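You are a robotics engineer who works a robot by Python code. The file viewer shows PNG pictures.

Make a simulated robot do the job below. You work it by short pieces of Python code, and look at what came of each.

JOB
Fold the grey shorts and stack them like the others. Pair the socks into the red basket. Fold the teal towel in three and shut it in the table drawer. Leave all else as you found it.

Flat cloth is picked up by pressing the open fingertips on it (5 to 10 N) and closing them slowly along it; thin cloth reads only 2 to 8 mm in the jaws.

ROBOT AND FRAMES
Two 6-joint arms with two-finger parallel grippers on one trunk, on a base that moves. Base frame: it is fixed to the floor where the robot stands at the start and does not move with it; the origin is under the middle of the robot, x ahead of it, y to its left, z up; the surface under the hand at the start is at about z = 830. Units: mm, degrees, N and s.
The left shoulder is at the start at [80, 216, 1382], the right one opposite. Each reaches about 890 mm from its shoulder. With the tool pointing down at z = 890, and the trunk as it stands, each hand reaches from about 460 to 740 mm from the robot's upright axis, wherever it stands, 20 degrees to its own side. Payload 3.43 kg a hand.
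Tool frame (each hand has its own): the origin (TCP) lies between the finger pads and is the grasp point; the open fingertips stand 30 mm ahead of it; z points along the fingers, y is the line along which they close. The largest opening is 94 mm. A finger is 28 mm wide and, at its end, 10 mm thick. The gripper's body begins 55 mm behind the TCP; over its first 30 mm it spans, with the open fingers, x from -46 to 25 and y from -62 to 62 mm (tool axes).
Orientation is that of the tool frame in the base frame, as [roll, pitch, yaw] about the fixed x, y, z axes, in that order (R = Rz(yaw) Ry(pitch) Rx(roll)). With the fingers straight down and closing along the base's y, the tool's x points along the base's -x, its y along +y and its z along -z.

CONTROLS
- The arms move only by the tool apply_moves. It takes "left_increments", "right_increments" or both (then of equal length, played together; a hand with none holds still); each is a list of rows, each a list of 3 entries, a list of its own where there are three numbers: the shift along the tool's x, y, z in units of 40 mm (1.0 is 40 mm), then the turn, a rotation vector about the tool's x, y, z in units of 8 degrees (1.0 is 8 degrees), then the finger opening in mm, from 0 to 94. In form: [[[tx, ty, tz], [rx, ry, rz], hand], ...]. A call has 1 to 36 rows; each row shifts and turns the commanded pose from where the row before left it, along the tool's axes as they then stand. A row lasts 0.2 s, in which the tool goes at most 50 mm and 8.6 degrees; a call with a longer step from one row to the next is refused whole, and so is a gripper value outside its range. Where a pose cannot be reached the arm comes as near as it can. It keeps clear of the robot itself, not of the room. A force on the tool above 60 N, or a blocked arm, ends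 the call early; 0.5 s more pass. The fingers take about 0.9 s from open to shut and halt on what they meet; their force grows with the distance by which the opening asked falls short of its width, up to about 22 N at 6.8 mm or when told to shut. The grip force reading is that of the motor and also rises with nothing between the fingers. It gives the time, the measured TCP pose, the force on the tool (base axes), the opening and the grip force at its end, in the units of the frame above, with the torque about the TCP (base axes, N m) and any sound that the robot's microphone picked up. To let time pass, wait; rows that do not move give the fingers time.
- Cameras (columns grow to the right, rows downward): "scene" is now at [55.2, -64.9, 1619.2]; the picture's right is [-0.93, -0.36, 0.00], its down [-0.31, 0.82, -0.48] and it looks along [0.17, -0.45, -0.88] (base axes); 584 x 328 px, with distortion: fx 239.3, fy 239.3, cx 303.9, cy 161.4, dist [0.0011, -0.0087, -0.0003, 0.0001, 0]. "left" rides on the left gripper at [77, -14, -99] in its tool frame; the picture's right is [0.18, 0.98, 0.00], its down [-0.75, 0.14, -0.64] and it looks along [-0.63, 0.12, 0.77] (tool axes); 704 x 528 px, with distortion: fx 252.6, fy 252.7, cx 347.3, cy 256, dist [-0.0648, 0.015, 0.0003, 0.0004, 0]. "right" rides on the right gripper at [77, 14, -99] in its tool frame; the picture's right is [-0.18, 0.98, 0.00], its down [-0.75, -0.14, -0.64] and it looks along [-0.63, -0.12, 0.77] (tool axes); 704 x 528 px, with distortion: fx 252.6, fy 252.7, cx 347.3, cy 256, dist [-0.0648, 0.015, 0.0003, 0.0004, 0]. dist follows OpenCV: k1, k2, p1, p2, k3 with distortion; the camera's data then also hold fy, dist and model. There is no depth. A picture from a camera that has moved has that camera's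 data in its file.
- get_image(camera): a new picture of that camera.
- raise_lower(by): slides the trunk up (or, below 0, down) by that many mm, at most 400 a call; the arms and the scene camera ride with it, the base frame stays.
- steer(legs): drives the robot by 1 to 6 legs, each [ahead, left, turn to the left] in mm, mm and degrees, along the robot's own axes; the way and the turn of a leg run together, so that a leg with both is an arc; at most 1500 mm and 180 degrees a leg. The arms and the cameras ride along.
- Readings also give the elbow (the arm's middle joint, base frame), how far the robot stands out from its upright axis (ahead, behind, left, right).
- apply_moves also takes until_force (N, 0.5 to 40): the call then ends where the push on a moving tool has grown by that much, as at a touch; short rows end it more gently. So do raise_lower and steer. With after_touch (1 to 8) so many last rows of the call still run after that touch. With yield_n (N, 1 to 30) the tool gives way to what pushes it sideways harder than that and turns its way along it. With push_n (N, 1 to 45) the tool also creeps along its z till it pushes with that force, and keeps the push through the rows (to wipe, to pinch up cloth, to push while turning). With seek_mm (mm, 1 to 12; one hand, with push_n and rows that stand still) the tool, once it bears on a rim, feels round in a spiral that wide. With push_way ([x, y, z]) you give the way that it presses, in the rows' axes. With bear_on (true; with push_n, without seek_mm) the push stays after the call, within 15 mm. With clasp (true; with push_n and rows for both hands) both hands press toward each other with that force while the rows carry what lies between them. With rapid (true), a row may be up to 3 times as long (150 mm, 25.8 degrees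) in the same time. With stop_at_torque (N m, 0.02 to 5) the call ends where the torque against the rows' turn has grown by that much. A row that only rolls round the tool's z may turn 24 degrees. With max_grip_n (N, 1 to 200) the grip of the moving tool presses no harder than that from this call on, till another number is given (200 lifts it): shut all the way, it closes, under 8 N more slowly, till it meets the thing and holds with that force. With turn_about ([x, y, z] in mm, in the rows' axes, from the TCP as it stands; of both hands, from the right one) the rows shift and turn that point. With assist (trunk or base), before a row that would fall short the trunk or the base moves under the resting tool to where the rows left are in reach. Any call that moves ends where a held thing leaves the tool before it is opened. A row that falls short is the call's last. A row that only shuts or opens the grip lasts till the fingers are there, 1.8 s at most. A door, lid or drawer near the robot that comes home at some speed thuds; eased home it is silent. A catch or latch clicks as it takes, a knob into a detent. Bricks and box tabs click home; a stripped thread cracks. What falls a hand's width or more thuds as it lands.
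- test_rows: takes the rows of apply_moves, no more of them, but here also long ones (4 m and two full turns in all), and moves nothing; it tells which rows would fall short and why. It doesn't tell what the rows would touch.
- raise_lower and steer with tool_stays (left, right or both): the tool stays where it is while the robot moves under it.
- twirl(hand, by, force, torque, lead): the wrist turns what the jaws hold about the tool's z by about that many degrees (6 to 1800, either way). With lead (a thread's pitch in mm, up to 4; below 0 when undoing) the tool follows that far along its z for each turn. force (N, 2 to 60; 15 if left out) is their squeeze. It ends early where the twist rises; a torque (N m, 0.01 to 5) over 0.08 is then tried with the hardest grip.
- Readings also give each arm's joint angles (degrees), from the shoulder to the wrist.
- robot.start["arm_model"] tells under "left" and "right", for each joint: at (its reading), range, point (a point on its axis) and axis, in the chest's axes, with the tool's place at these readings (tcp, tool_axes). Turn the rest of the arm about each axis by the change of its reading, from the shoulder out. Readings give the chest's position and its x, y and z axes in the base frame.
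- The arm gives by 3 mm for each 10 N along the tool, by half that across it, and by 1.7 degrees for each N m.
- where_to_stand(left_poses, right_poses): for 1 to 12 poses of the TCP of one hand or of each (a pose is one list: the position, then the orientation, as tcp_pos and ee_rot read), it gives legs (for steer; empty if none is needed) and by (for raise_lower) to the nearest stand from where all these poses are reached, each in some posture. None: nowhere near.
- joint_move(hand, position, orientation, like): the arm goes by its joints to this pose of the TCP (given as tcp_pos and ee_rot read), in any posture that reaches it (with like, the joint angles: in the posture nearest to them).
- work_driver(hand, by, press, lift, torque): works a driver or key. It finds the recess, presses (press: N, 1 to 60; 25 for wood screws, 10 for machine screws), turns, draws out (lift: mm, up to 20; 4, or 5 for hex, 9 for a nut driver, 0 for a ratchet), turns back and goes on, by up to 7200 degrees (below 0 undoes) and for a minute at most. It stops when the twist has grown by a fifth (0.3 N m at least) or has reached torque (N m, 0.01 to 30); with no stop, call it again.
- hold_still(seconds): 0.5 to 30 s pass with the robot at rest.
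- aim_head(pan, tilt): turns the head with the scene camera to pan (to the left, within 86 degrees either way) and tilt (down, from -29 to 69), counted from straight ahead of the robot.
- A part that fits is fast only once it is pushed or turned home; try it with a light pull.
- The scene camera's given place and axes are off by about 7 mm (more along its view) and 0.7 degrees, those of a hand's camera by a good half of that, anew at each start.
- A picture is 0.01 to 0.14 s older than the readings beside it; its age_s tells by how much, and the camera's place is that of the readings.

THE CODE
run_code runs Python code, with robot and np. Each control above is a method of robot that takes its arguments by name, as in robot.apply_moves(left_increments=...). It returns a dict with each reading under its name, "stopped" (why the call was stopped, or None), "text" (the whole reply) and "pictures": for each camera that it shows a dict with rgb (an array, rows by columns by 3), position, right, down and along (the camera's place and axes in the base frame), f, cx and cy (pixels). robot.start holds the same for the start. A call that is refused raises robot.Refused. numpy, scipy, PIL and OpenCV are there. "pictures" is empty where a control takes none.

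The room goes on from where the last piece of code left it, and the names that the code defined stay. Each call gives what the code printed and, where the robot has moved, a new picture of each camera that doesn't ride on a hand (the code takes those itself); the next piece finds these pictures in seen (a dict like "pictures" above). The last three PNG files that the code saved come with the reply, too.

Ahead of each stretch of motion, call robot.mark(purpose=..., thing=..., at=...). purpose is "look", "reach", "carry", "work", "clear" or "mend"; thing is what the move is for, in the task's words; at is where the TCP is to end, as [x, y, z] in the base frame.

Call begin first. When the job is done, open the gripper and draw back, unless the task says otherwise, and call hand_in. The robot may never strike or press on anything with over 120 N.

Request:
begin()

```text
The code runs in /workdir/runs/start0.
t: 0.0
left_tcp_pos: [385.3, -57.2, 874.2]
left_ee_rot: [180.0, 0.0, 179.9]
left_wrist_force: [0.0, 0.0, 0.0]
left_torque: [0.0, 0.0, 0.0]
left_gripper_width: 94.1
left_finger_force: 0.0
left_joint angles: [-41.8, 9.0, 0.0, 96.5, 0.0, -105.6, 41.7]
left_elbow: [150.0, 153.0, 1030.0]
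right_tcp_pos: [361.7, -414.9, 911.1]
right_ee_rot: [-179.9, 0.1, 179.9]
right_wrist_force: [0.0, 0.0, 0.0]
right_torque: [0.0, 0.0, 0.0]
right_gripper_width: 94.1
right_finger_force: 0.0
right_joint angles: [35.3, 0.4, 0.0, 113.8, 0.0, -114.0, -35.2]
right_elbow: [112.0, -238.0, 1020.0]
trunk travel left (down, up): [-713.0, 127.0]
robot x, y, heading: [-1.8, 2.8, 0.1]
stands out: [440.0, 330.0, 310.0, 480.0]
chest position: [0.2, -0.1, 1381.9]
chest axes: [[1.0, 0.0, -0.0002], [0.0, 1.0, 0.0001], [0.0002, -0.0001, 1.0]]
head pan, tilt: [-68.9, 61.1]
at 0 s; pictures: scene
```

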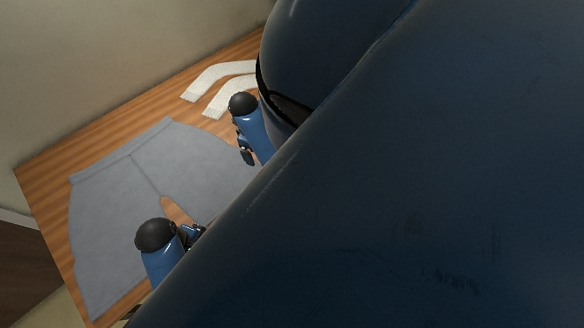

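```python
from PIL import Image
import json
print(robot.start.keys())
for k,v in robot.start.items():
    if k not in ('pictures','text'): print(k,v)
def save(p,name,scale=1):
    im=Image.fromarray(np.asarray(p['rgb']).astype(np.uint8))
    if scale!=1: im=im.resize((int(im.width*scale),int(im.height*scale)),Image.LANCZOS)
    im.save(name)
L0=robot.get_image(camera='left'); R0=robot.get_image(camera='right')
print(L0.keys())
print({k:v for k,v in L0['pictures']['left'].items() if k!='rgb'})
save(L0['pictures']['left'],'l.png',1.5); save(R0['pictures']['right'],'r.png',1.5)
```

```text
dict_keys(['stopped', 'text', 't', 'left_tcp_pos', 'left_ee_rot', 'left_wrist_force', 'left_torque', 'left_gripper_width', 'left_finger_force', 'left_joint angles', 'left_elbow', 'right_tcp_pos', 'right_ee_rot', 'right_wrist_force', 'right_torque', 'right_gripper_width', 'right_finger_force', 'right_joint angles', 'right_elbow', 'trunk travel left (down, up)', 'robot x, y, heading', 'stands out', 'chest position', 'chest axes', 'head pan, tilt', 'pictures', 'arm_model'])
stopped None
t 0.0
left_tcp_pos [385.3, -57.2, 874.2]
left_ee_rot [180.0, 0.0, 179.9]
left_wrist_force [0.0, 0.0, 0.0]
left_torque [0.0, 0.0, 0.0]
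left_gripper_width 94.1
left_finger_force 0.0
left_joint angles [-41.8, 9.0, 0.0, 96.5, 0.0, -105.6, 41.7]
left_elbow [150.0, 153.0, 1030.0]
right_tcp_pos [361.7, -414.9, 911.1]
right_ee_rot [-179.9, 0.1, 179.9]
right_wrist_force [0.0, 0.0, 0.0]
right_torque [0.0, 0.0, 0.0]
right_gripper_width 94.1
right_finger_force 0.0
right_joint angles [35.3, 0.4, 0.0, 113.8, 0.0, -114.0, -35.2]
right_elbow [112.0, -238.0, 1020.0]
trunk travel left (down, up) [-713.0, 127.0]
robot x, y, heading [-1.8, 2.8, 0.1]
stands out [440.0, 330.0, 310.0, 480.0]
chest position [0.2, -0.1, 1381.9]
chest axes [[1.0, 0.0, -0.0002], [0.0, 1.0, 0.0001], [0.0002, -0.0001, 1.0]]
head pan, tilt [-68.9, 61.1]
arm_model {'left': {'at': [-41.77, 9.04, 0.0, 96.5, 0.02, -105.57, 41.71], 'range': [[-107.0, 107.0], [-66.0, 124.0], [0.0, 0.0], [2.0, 147.0], [-164.0, 164.0], [-115.0, 115.0], [-172.0, 172.0]], 'point': [[79.8, 215.8, 102.1], [79.8, 215.8, 0.2], [92.5, 204.4, -107.2], [149.6, 153.4, -351.9], [230.0, 81.6, -360.3], [385.1, -57.0, -302.4], [385.1, -57.0, -372.4]], 'axis': [[-0.0002, 0.0001, 1.0], [-0.6662, -0.7458, 0.0], [0.0, 0.0, 0.0], [-0.6662, -0.7458, 0.0], [-0.7185, 0.6418, -0.2682], [-0.6663, -0.7457, 0.0003], [0.0004, 0.0, 1.0]], 'slides': [False, False, False, False, False, False, False], 'tcp': [385.1, -57.0, -507.4], 'tool_axes': [[-1.0, 0.0013, 0.0004], [0.0013, 1.0, 0.0], [-0.0004, 0.0, -1.0]]}, 'right': {'at': [35.3, 0.4, 0.0, 113.81, 0.03, -114.05, -35.18], 'range': [[-107.0, 107.0], [-66.0, 124.0], [0.0, 0.0], [2.0, 147.0], [-164.0, 164.0], [-115.0, 115.0], [-172.0, 172.0]], 'point': [[79.8, -215.5, 102.1], [79.8, -215.5, 0.2], [80.4, -216.0, -108.5], [112.1, -238.4, -361.9], [200.1, -300.7, -354.0], [360.8, -414.5, -265.4], [361.0, -414.6, -335.4]], 'axis': [[0.0002, -0.0001, -1.0],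 [-0.5779, -0.8161, 0.0], [0.0, 0.0, 0.0], [-0.5779, -0.8161, 0.0], [0.7443, -0.527, 0.4102], [-0.5777, -0.8162, -0.0005], [0.0027, -0.0013, -1.0]], 'slides': [False, False, False, False, False, False, False], 'tcp': [361.4, -414.8, -470.4], 'tool_axes': [[-1.0, 0.0019, -0.0027], [0.0019, 1.0, -0.0013], [0.0027, -0.0013, -1.0]]}}
dict_keys(['stopped', 'text', 'taken', 'pictures'])
{'position': array([308.3, -70.9, 973.6]), 'right': array([-1.829e-01,  9.831e-01, -2.000e-04]), 'down': array([0.7537, 0.1403, 0.6422]), 'along': array([ 0.6314,  0.1173, -0.7666]), 'f': 252.6, 'cx': 347.3, 'cy': 256.0, 'fy': 252.7, 'dist': array([-0.0648,  0.015 ,  0.0003,  0.0004,  0.    ]), 'model': 'radial', 'age_s': 0.033}
at 0 s; pictures: l.png, r.png
```

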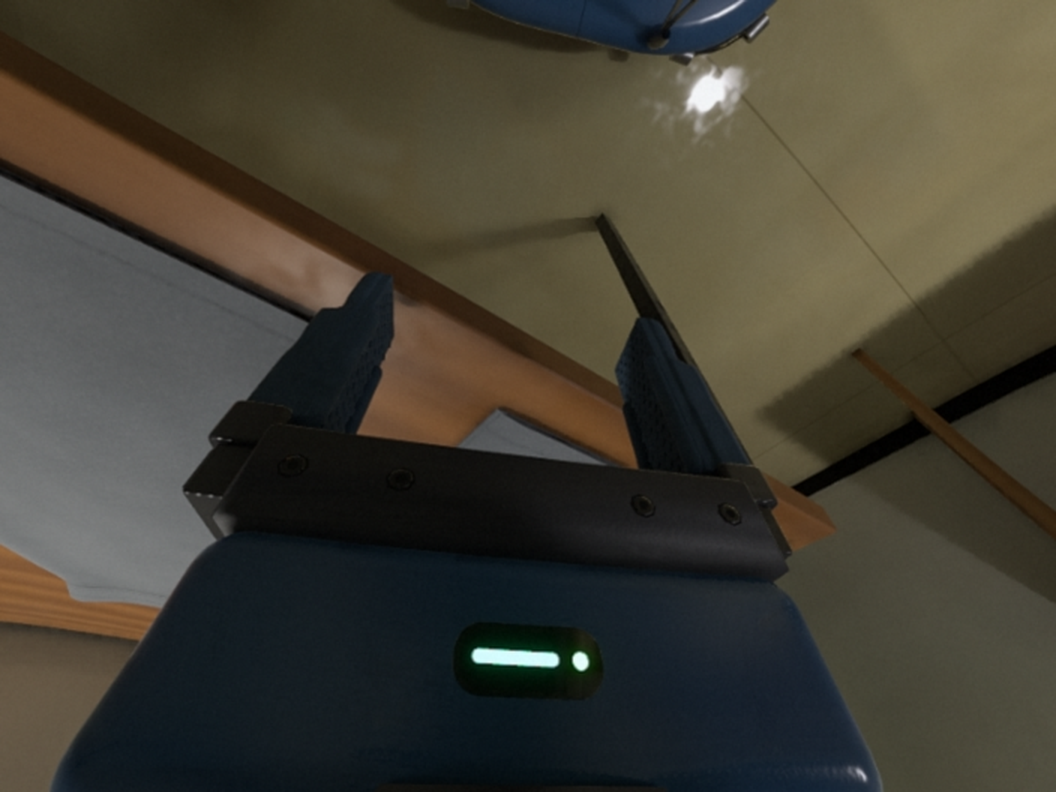

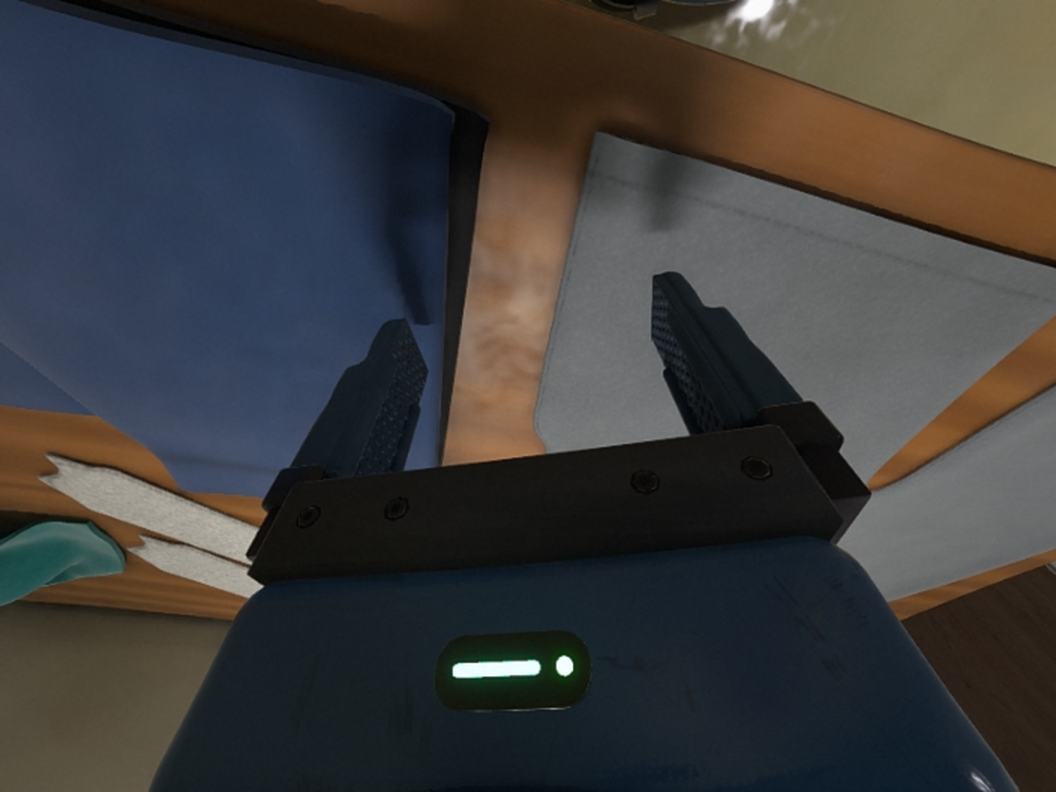

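```python
robot.mark(purpose="look", thing="the table and the clothes", at=[385,-57,874])
r=robot.aim_head(pan=-20,tilt=50)
print(r['text'])
S1=robot.get_image(camera='scene')['pictures']['scene']
print({k:v for k,v in S1.items() if k!='rgb'})
save(S1,'s1.png',2.5)
```

```text
t: 1.6
left_tcp_pos: [385.3, -57.1, 874.2]
left_ee_rot: [180.0, 0.0, 179.9]
left_wrist_force: [0.2, 0.1, 0.2]
left_torque: [-0.04, 0.05, 0.02]
left_gripper_width: 94.1
left_finger_force: 0.0
left_joint angles: [-41.8, 9.0, 0.0, 96.5, 0.0, -105.6, 41.7]
left_elbow: [150.0, 153.0, 1030.0]
right_tcp_pos: [361.7, -414.9, 911.1]
right_ee_rot: [-179.9, 0.1, 179.9]
right_wrist_force: [0.0, 0.0, 0.0]
right_torque: [0.0, -0.01, 0.01]
right_gripper_width: 94.1
right_finger_force: 0.0
right_joint angles: [35.3, 0.4, 0.0, 113.8, 0.0, -114.1, -35.2]
right_elbow: [112.0, -238.0, 1020.0]
trunk travel left (down, up): [-713.0, 127.0]
robot x, y, heading: [-1.8, 2.8, 0.1]
stands out: [440.0, 330.0, 310.0, 480.0]
chest position: [0.2, -0.1, 1381.9]
chest axes: [[1.0, 0.0, -0.0002], [0.0, 1.0, 0.0001], [0.0002, -0.0001, 1.0]]
head pan, tilt: [-20.0, 50.0]
{'position': array([ 107.6,  -28.3, 1633.9]), 'right': array([-0.3427, -0.9394,  0.    ]), 'down': array([-0.7195,  0.2624, -0.643 ]), 'along': array([ 0.6041, -0.2204, -0.7658]), 'f': 239.3, 'cx': 303.9, 'cy': 161.4, 'fy': 239.3, 'dist': array([ 0.0011, -0.0087, -0.0003,  0.0001,  0.    ]), 'model': 'radial', 'age_s': 0.021}
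at 2 s; pictures: scene, s1.png
```

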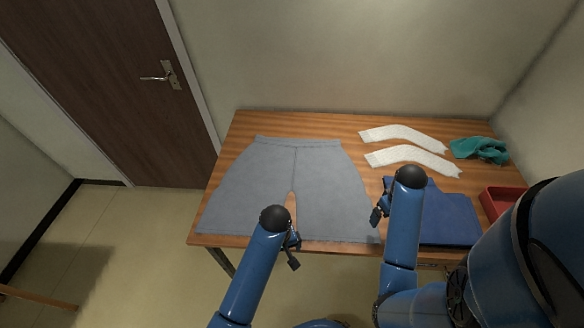

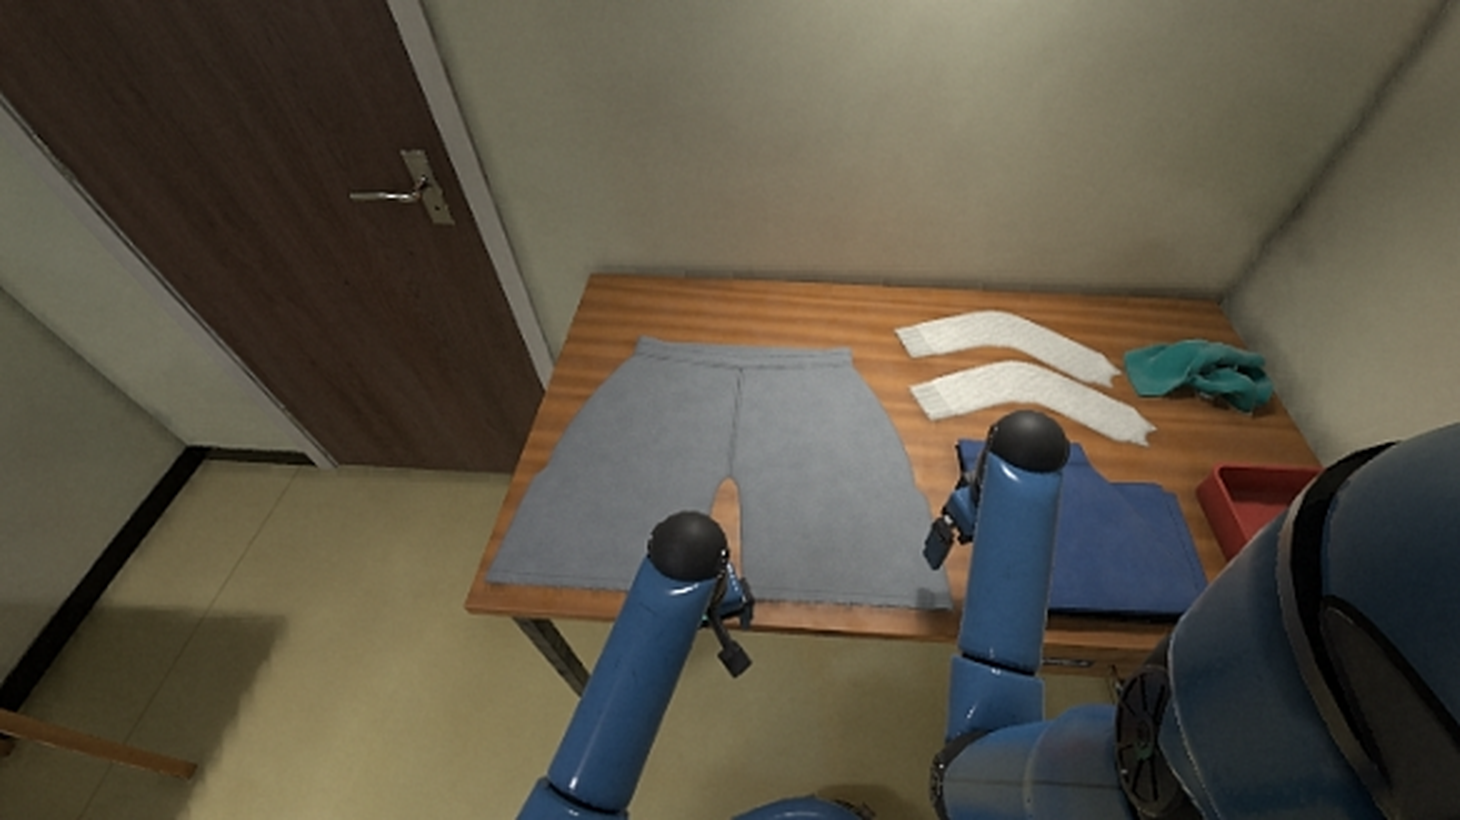

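```python
import cv2
from scipy.spatial.transform import Rotation as Rot
def Kd(p):
    return np.array([[p['f'],0,p['cx']],[0,p.get('fy',p['f']),p['cy']],[0,0,1.]]), np.array(p.get('dist',np.zeros(5)),float)
def Rc(p):
    return np.array([p['right'],p['down'],p['along']],float)
def ray(p,u,v):
    K,d=Kd(p)
    x=cv2.undistortPointsIter(np.array([[[u,v]]],float),K,d,None,None,(3,100,1e-9))[0,0]
    w=Rc(p).T@np.array([x[0],x[1],1.]); return w/np.linalg.norm(w)
def px2z(p,u,v,z=830.):
    w=ray(p,u,v); o=np.array(p['position'],float)
    return o+w*(z-o[2])/w[2]
def proj(p,P):
    P=np.atleast_2d(np.array(P,float)); K,d=Kd(p)
    c=(P-np.array(p['position'],float))@Rc(p).T
    x=c[:,0]/c[:,2]; y=c[:,1]/c[:,2]; r2=x*x+y*y
    rad=1+d[0]*r2+d[1]*r2*r2+d[4]*r2**3
    xd=x*rad+2*d[2]*x*y+d[3]*(r2+2*x*x); yd=y*rad+d[2]*(r2+2*y*y)+2*d[3]*x*y
    out=np.stack([K[0,0]*xd+K[0,2],K[1,1]*yd+K[1,2]],1)
    out[(c[:,2]<=1)|(r2>4.5)]=-1e4
    return out
def tri(obs):
    A=np.zeros((3,3));b=np.zeros(3)
    for p,u,v in obs:
        w=ray(p,u,v);M=np.eye(3)-np.outer(w,w);A+=M;b+=M@np.array(p['position'],float)
    X=np.linalg.solve(A,b)
    return X,[float(np.linalg.norm(np.cross(X-np.array(p['position']),ray(p,u,v)))) for p,u,v in obs]
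def topdown(p,name,xr=(150,1100),yr=(-1150,450),z=830.,s=1.0,grid=100):
    xs=np.arange(xr[1],xr[0],-1/s); ys=np.arange(yr[1],yr[0],-1/s)
    X,Y=np.meshgrid(xs,ys,indexing='ij')
    uv=proj(p,np.stack([X.ravel(),Y.ravel(),np.full(X.size,z)],1)).astype(np.float32)
    im=cv2.remap(np.asarray(p['rgb']).astype(np.uint8),uv[:,0].reshape(X.shape),uv[:,1].reshape(X.shape),cv2.INTER_CUBIC)
    im=np.ascontiguousarray(im)
    if grid:
        ov=im.copy()
        for x in range(int(np.ceil(xr[0]/grid))*grid,xr[1],grid):
            rr=int((xr[1]-x)*s); cv2.line(ov,(0,rr),(im.shape[1],rr),(255,255,0),1); cv2.putText(im,str(x),(2,rr-2),0,0.45,(255,255,0),1); cv2.putText(ov,str(x),(2,rr-2),0,0.45,(255,255,0),1)
        for y in range(int(np.ceil(yr[0]/grid))*grid,yr[1],grid):
            cc=int((yr[1]-y)*s); cv2.line(ov,(cc,0),(cc,im.shape[0]),(255,255,0),1); cv2.putText(im,str(y),(cc+2,12),0,0.45,(255,255,0),1); cv2.putText(ov,str(y),(cc+2,12),0,0.45,(255,255,0),1)
        im=cv2.addWeighted(im,0.7,ov,0.3,0)
    if name: Image.fromarray(im).save(name)
    return im
topdown(S1,'t1.png',xr=(-100,1200),yr=(-1400,450),s=0.8)
for n,(u,v) in dict(tFL=(467,608),tBL=(591,274),tBR=(1219,299),tF=(950,637),wL=(639,337),wR=(851,348),hL=(486,581),hR=(951,608),cr=(728,477)).items():
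    print(n,px2z(S1,u/2.5-0.3,v/2.5-0.3).round())
```

```text
tFL [538. 241. 830.]
tBL [1209.  -43.  830.]
tBR [  684. -1246.   830.]
tF [ 278. -357.  830.]
wL [982. -97. 830.]
wR [ 814. -470.  830.]
hL [569. 214. 830.]
hR [ 311. -379.  830.]
cr [ 617. -159.  830.]
at 2 s; pictures: t1.png
```

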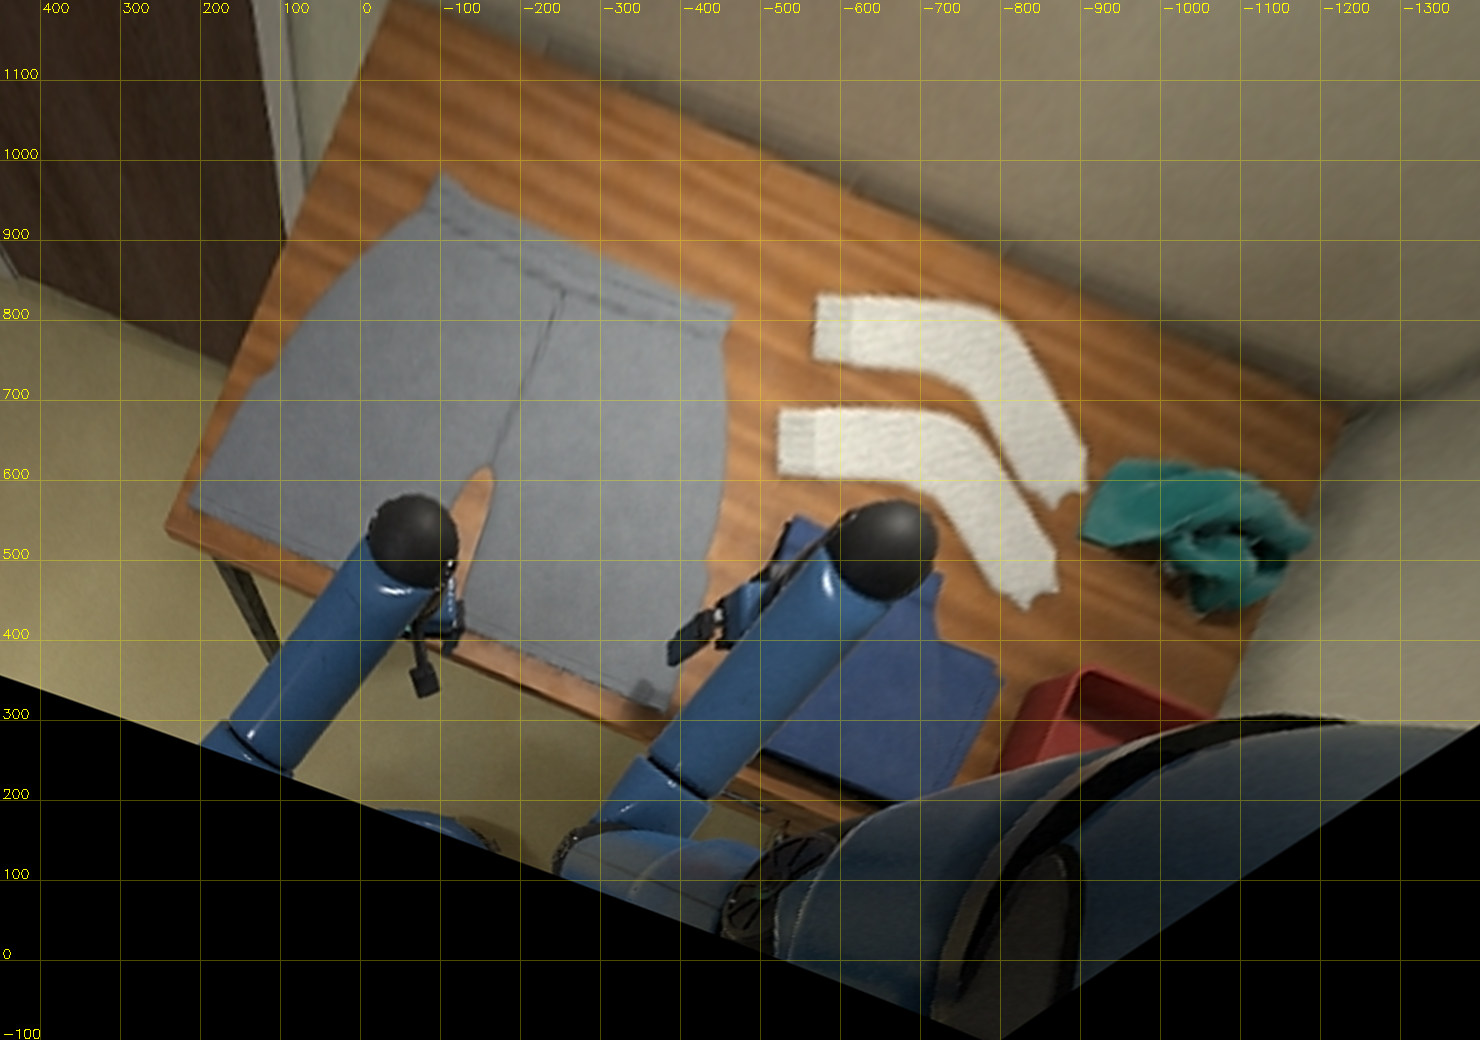

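```python
TH=np.radians(-23.5)
eu=np.array([np.cos(TH),np.sin(TH),0]); ev=np.array([-np.sin(TH),np.cos(TH),0]); ez=np.array([0,0,1.])
def T2B(u,v,z): return eu*u+ev*v+ez*z
def B2T(P): P=np.array(P,float); return np.array([P@eu,P@ev,P[...,2]]).T
def tmap(p,name,ur=(250,1200),vr=(-950,520),z=830.,s=1.0,grid=100,gain=1.0):
    us=np.arange(ur[1],ur[0],-1/s); vs=np.arange(vr[1],vr[0],-1/s)
    U,V=np.meshgrid(us,vs,indexing='ij')
    P=U.reshape(-1,1)*eu+V.reshape(-1,1)*ev+ez*z
    uv=proj(p,P).astype(np.float32)
    im=cv2.remap(np.asarray(p['rgb']).astype(np.uint8),uv[:,0].reshape(U.shape),uv[:,1].reshape(U.shape),cv2.INTER_CUBIC)
    im=np.ascontiguousarray(np.clip(im.astype(float)*gain,0,255).astype(np.uint8))
    if grid:
        ov=im.copy()
        for x in range(int(np.ceil(ur[0]/grid))*grid,ur[1],grid):
            rr=int((ur[1]-x)*s); cv2.line(ov,(0,rr),(im.shape[1],rr),(255,255,0),1)
            for q in (im,ov): cv2.putText(q,str(x),(2,rr-2),0,0.45,(255,255,0),1)
        for y in range(int(np.ceil(vr[0]/grid))*grid,vr[1],grid):
            cc=int((vr[1]-y)*s); cv2.line(ov,(cc,0),(cc,im.shape[0]),(255,255,0),1)
            for q in (im,ov): cv2.putText(q,str(y),(cc+2,12),0,0.45,(255,255,0),1)
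        im=cv2.addWeighted(im,0.78,ov,0.22,0)
    if name: Image.fromarray(im).save(name)
    return im
def crop(p,name,box,scale=4,gain=1.0,gamma=1.0):
    a=np.asarray(p['rgb']).astype(float)[box[1]:box[3],box[0]:box[2]]
    a=np.clip(255*(a*gain/255)**gamma,0,255).astype(np.uint8)
    im=Image.fromarray(a).resize((int(a.shape[1]*scale),int(a.shape[0]*scale)),Image.BICUBIC); im.save(name)
tmap(S1,'t1.png')
tmap(R0['pictures']['right'],'t2.png',ur=(350,950),vr=(-700,0),z=845,s=1.6,gain=1.6)
crop(S1,'c1.png',(340,110,540,290),6,gamma=0.7)
```

```text
at 2 s; pictures: t1.png, t2.png, c1.png
```

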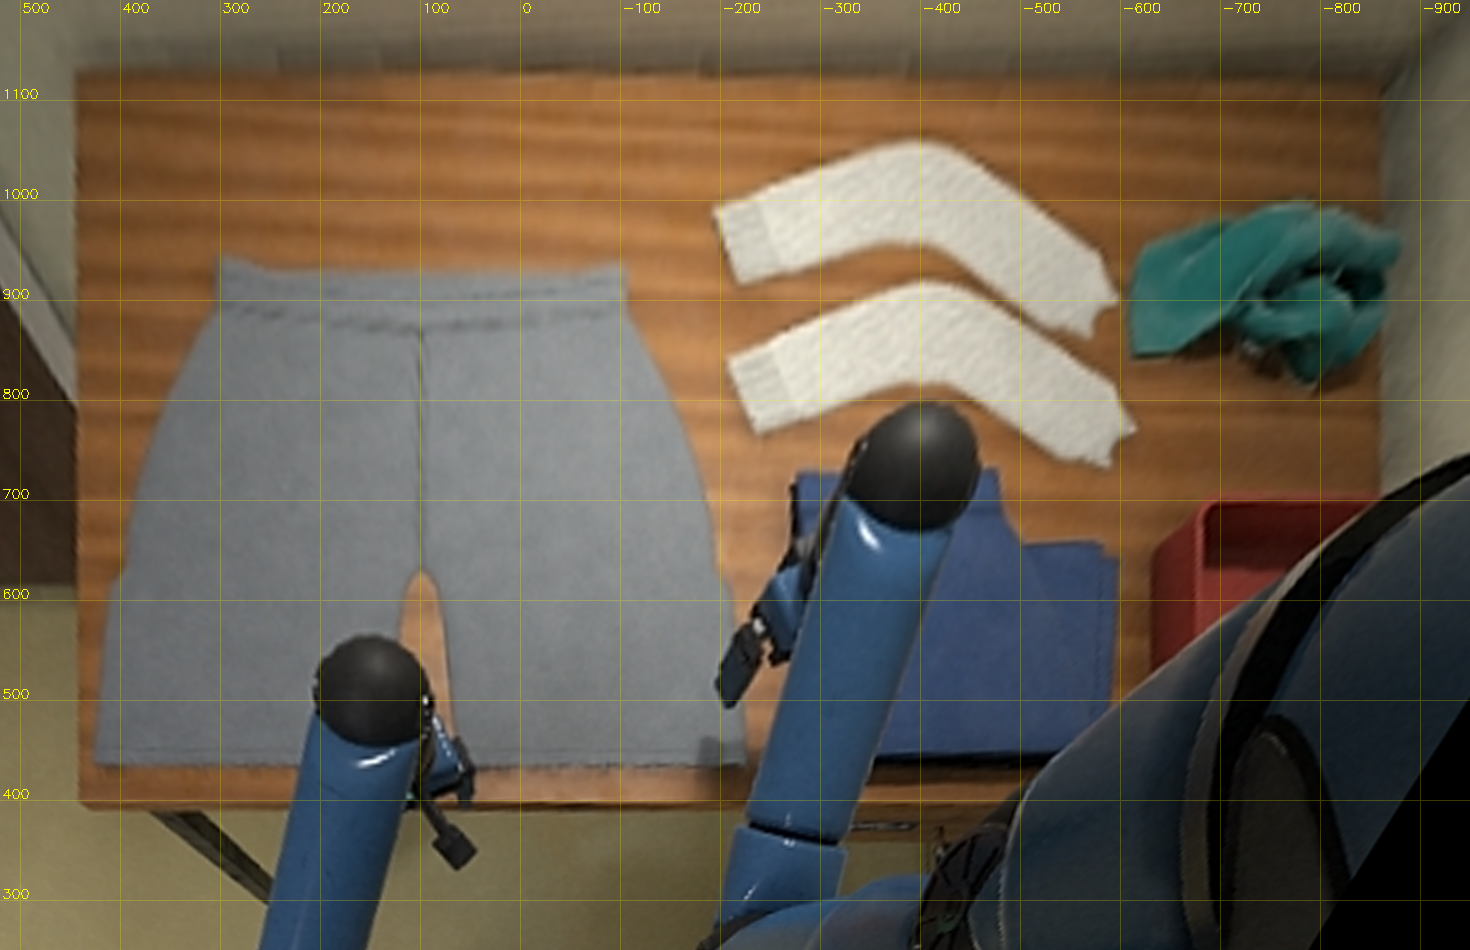

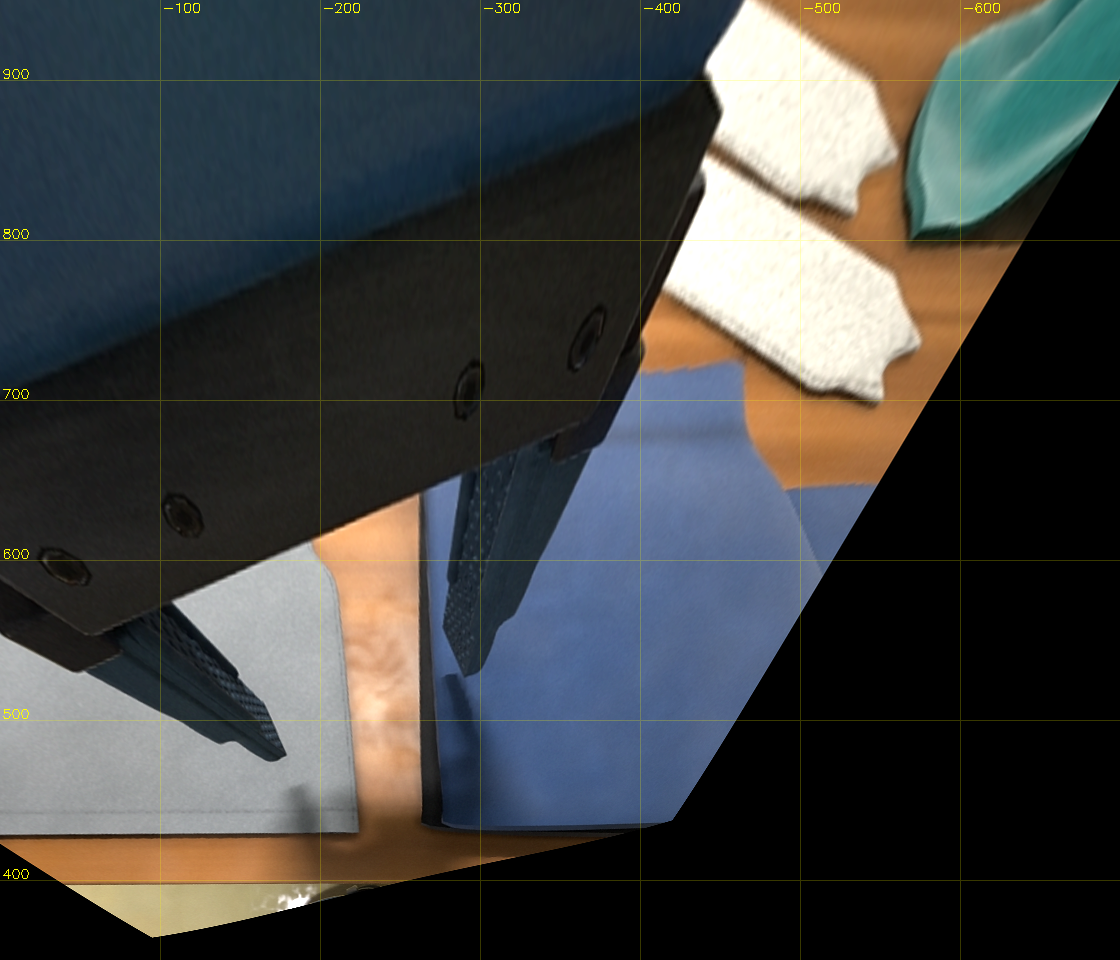

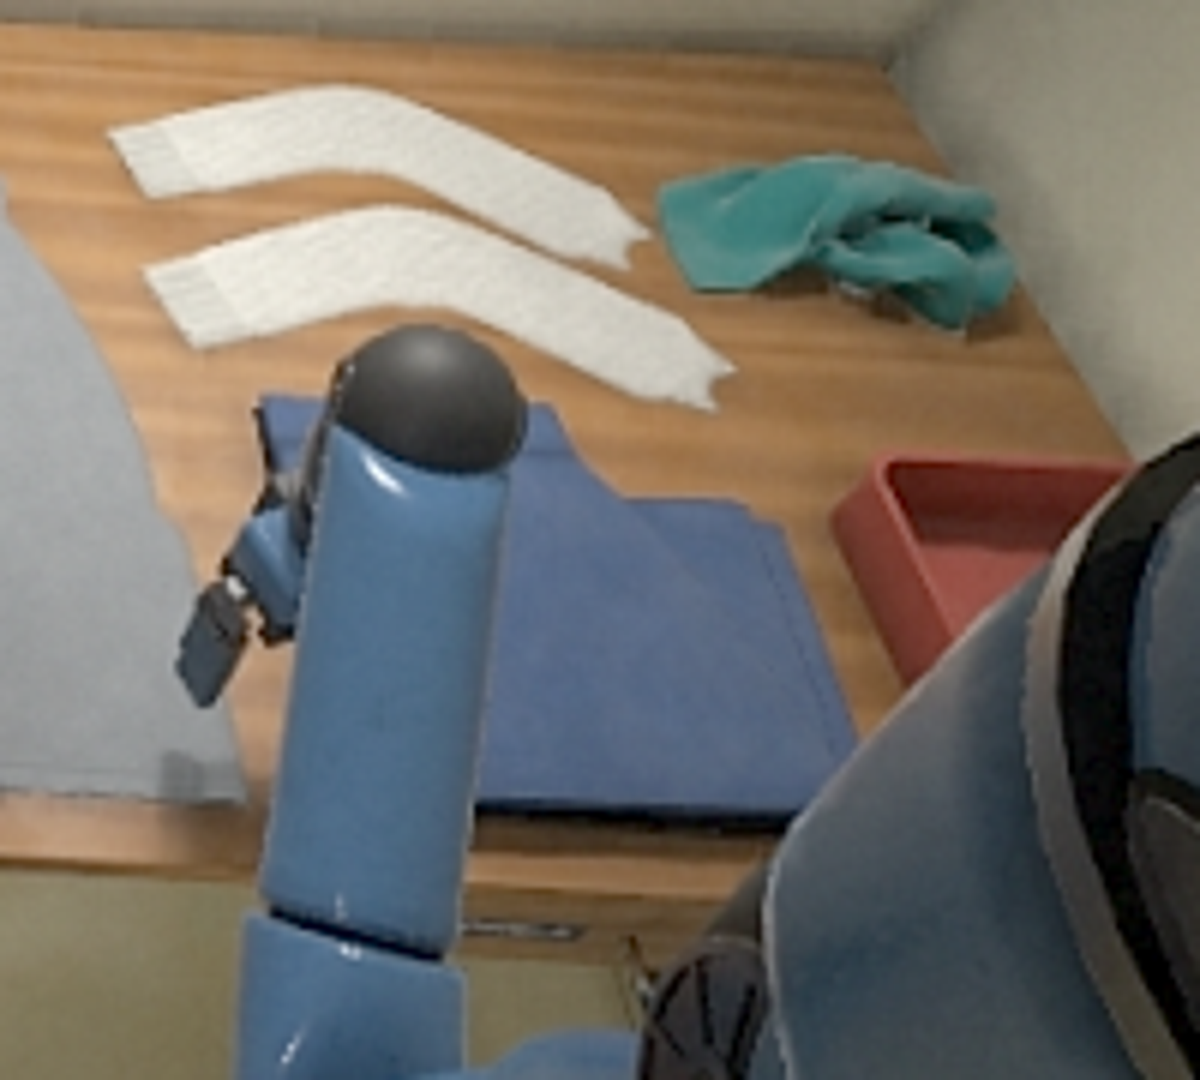

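```python
def rpy2R(e): return Rot.from_euler('xyz',e,degrees=True).as_matrix()
def R2rpy(R): return Rot.from_matrix(R).as_euler('xyz',degrees=True)
def Rz(a): return Rot.from_euler('z',a,degrees=True).as_matrix()
def Rax(ax,a): return Rot.from_rotvec(np.array(ax,float)/np.linalg.norm(ax)*np.radians(a)).as_matrix()
AM=robot.start['arm_model']
def fk(h,q):
    m=AM[h]; R=np.eye(3); t=np.zeros(3); pts=[]
    for i in range(7):
        p=np.array(m['point'][i]); pts.append(R@p+t)
        a=np.array(m['axis'][i])
        if np.linalg.norm(a)<0.5: continue
        Ri=Rax(a,q[i]-m['at'][i]); t=R@(p-Ri@p)+t; R=R@Ri
    return R@np.array(m['tcp'])+t, R@np.array(m['tool_axes']).T, pts
for h in ('left','right'):
    p,R,pts=fk(h,[0]*7); print(h,p.round(1),R.round(2).tolist(),np.round(pts,1).tolist())
    for i in (0,1,3,4,5,6):
        q=[0]*7;q[i]=10; p2,R2,_=fk(h,q); print(i,Rot.from_matrix(R2@R.T).as_rotvec(degrees=True).round(1))
robot.mark(purpose="look", thing="the trunk's room at the table", at=[385,-57,874])
r=robot.aim_head(pan=0,tilt=69)
S2=robot.get_image(camera='scene')['pictures']['scene']
crop(S2,'s1.png',(0,0,584,328),2.5,gamma=0.7)
print(S2['position'])
```

```text
left [  80.1  215.6 -884.8] [[-1.0, 0.0, 0.0], [0.0, 1.0, -0.0], [-0.0, -0.0, -1.0]] [[79.8, 215.8, 102.1], [79.8, 215.8, 0.2], [79.8, 215.7, -108.5], [116.9, 215.7, -362.2], [80.0, 215.7, -463.8], [80.0, 215.6, -679.8], [80.0, 215.6, -749.8]]
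0 [-0.  0. 10.]
1 [ -0. -10.   0.]
3 [ -0. -10.   0.]
4 [-0.  0. 10.]
5 [ -0. -10.   0.]
6 [-0.  0. 10.]
right [  80.  -215.7 -884.7] [[-1.0, 0.0, 0.0], [0.0, 1.0, -0.0], [-0.0, -0.0, -1.0]] [[79.8, -215.5, 102.1], [79.8, -215.5, 0.2], [79.8, -215.6, -108.5], [116.9, -215.6, -362.2], [79.8, -215.6, -463.7], [79.9, -215.6, -679.7], [79.9, -215.6, -749.7]]
0 [  0.  -0. -10.]
1 [ -0. -10.   0.]
3 [ -0. -10.   0.]
4 [  0.  -0. -10.]
5 [ -0. -10.   0.]
6 [  0.  -0. -10.]
[  89.1   -0.  1610.5]
at 3 s; pictures: scene, s1.png
```

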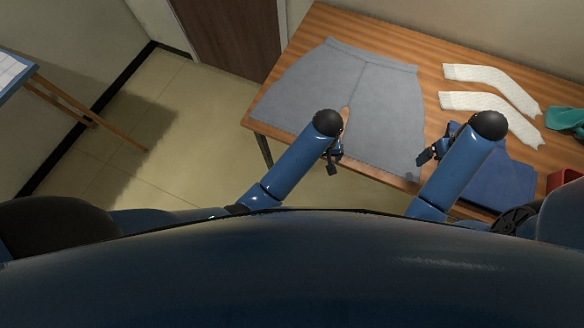

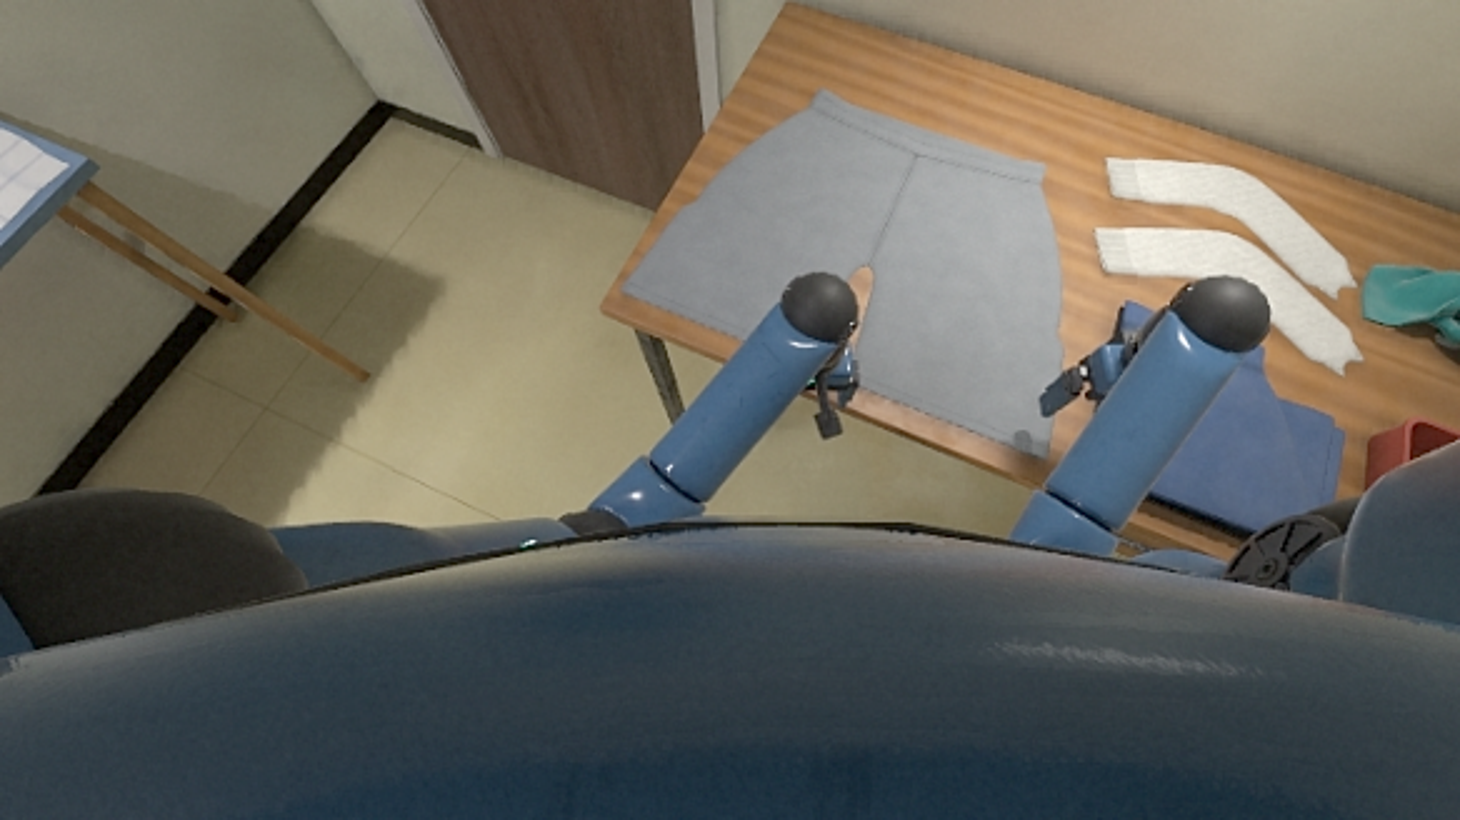

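```python
Rp=R0['pictures']['right']; Lp=L0['pictures']['left']
crop(Rp,'c1.png',(0,0,400,350),3.5,gamma=0.5)
crop(S2,'c2.png',(430,100,584,240),8,gamma=0.6)
crop(Lp,'c3.png',(200,0,704,400),2.5,gamma=0.55)
for z in (50,150,300): print(z,px2z(Lp,640/1.5,55/1.5,z).round())
print('leg foot',B2T(px2z(Lp,600/1.5,215/1.5,0)).round())
```

```text
50 [229. 143.  50.]
150 [238. 120. 150.]
300 [250.  85. 300.]
leg foot [427. 371.   0.]
at 3 s; pictures: c1.png, c2.png, c3.png
```

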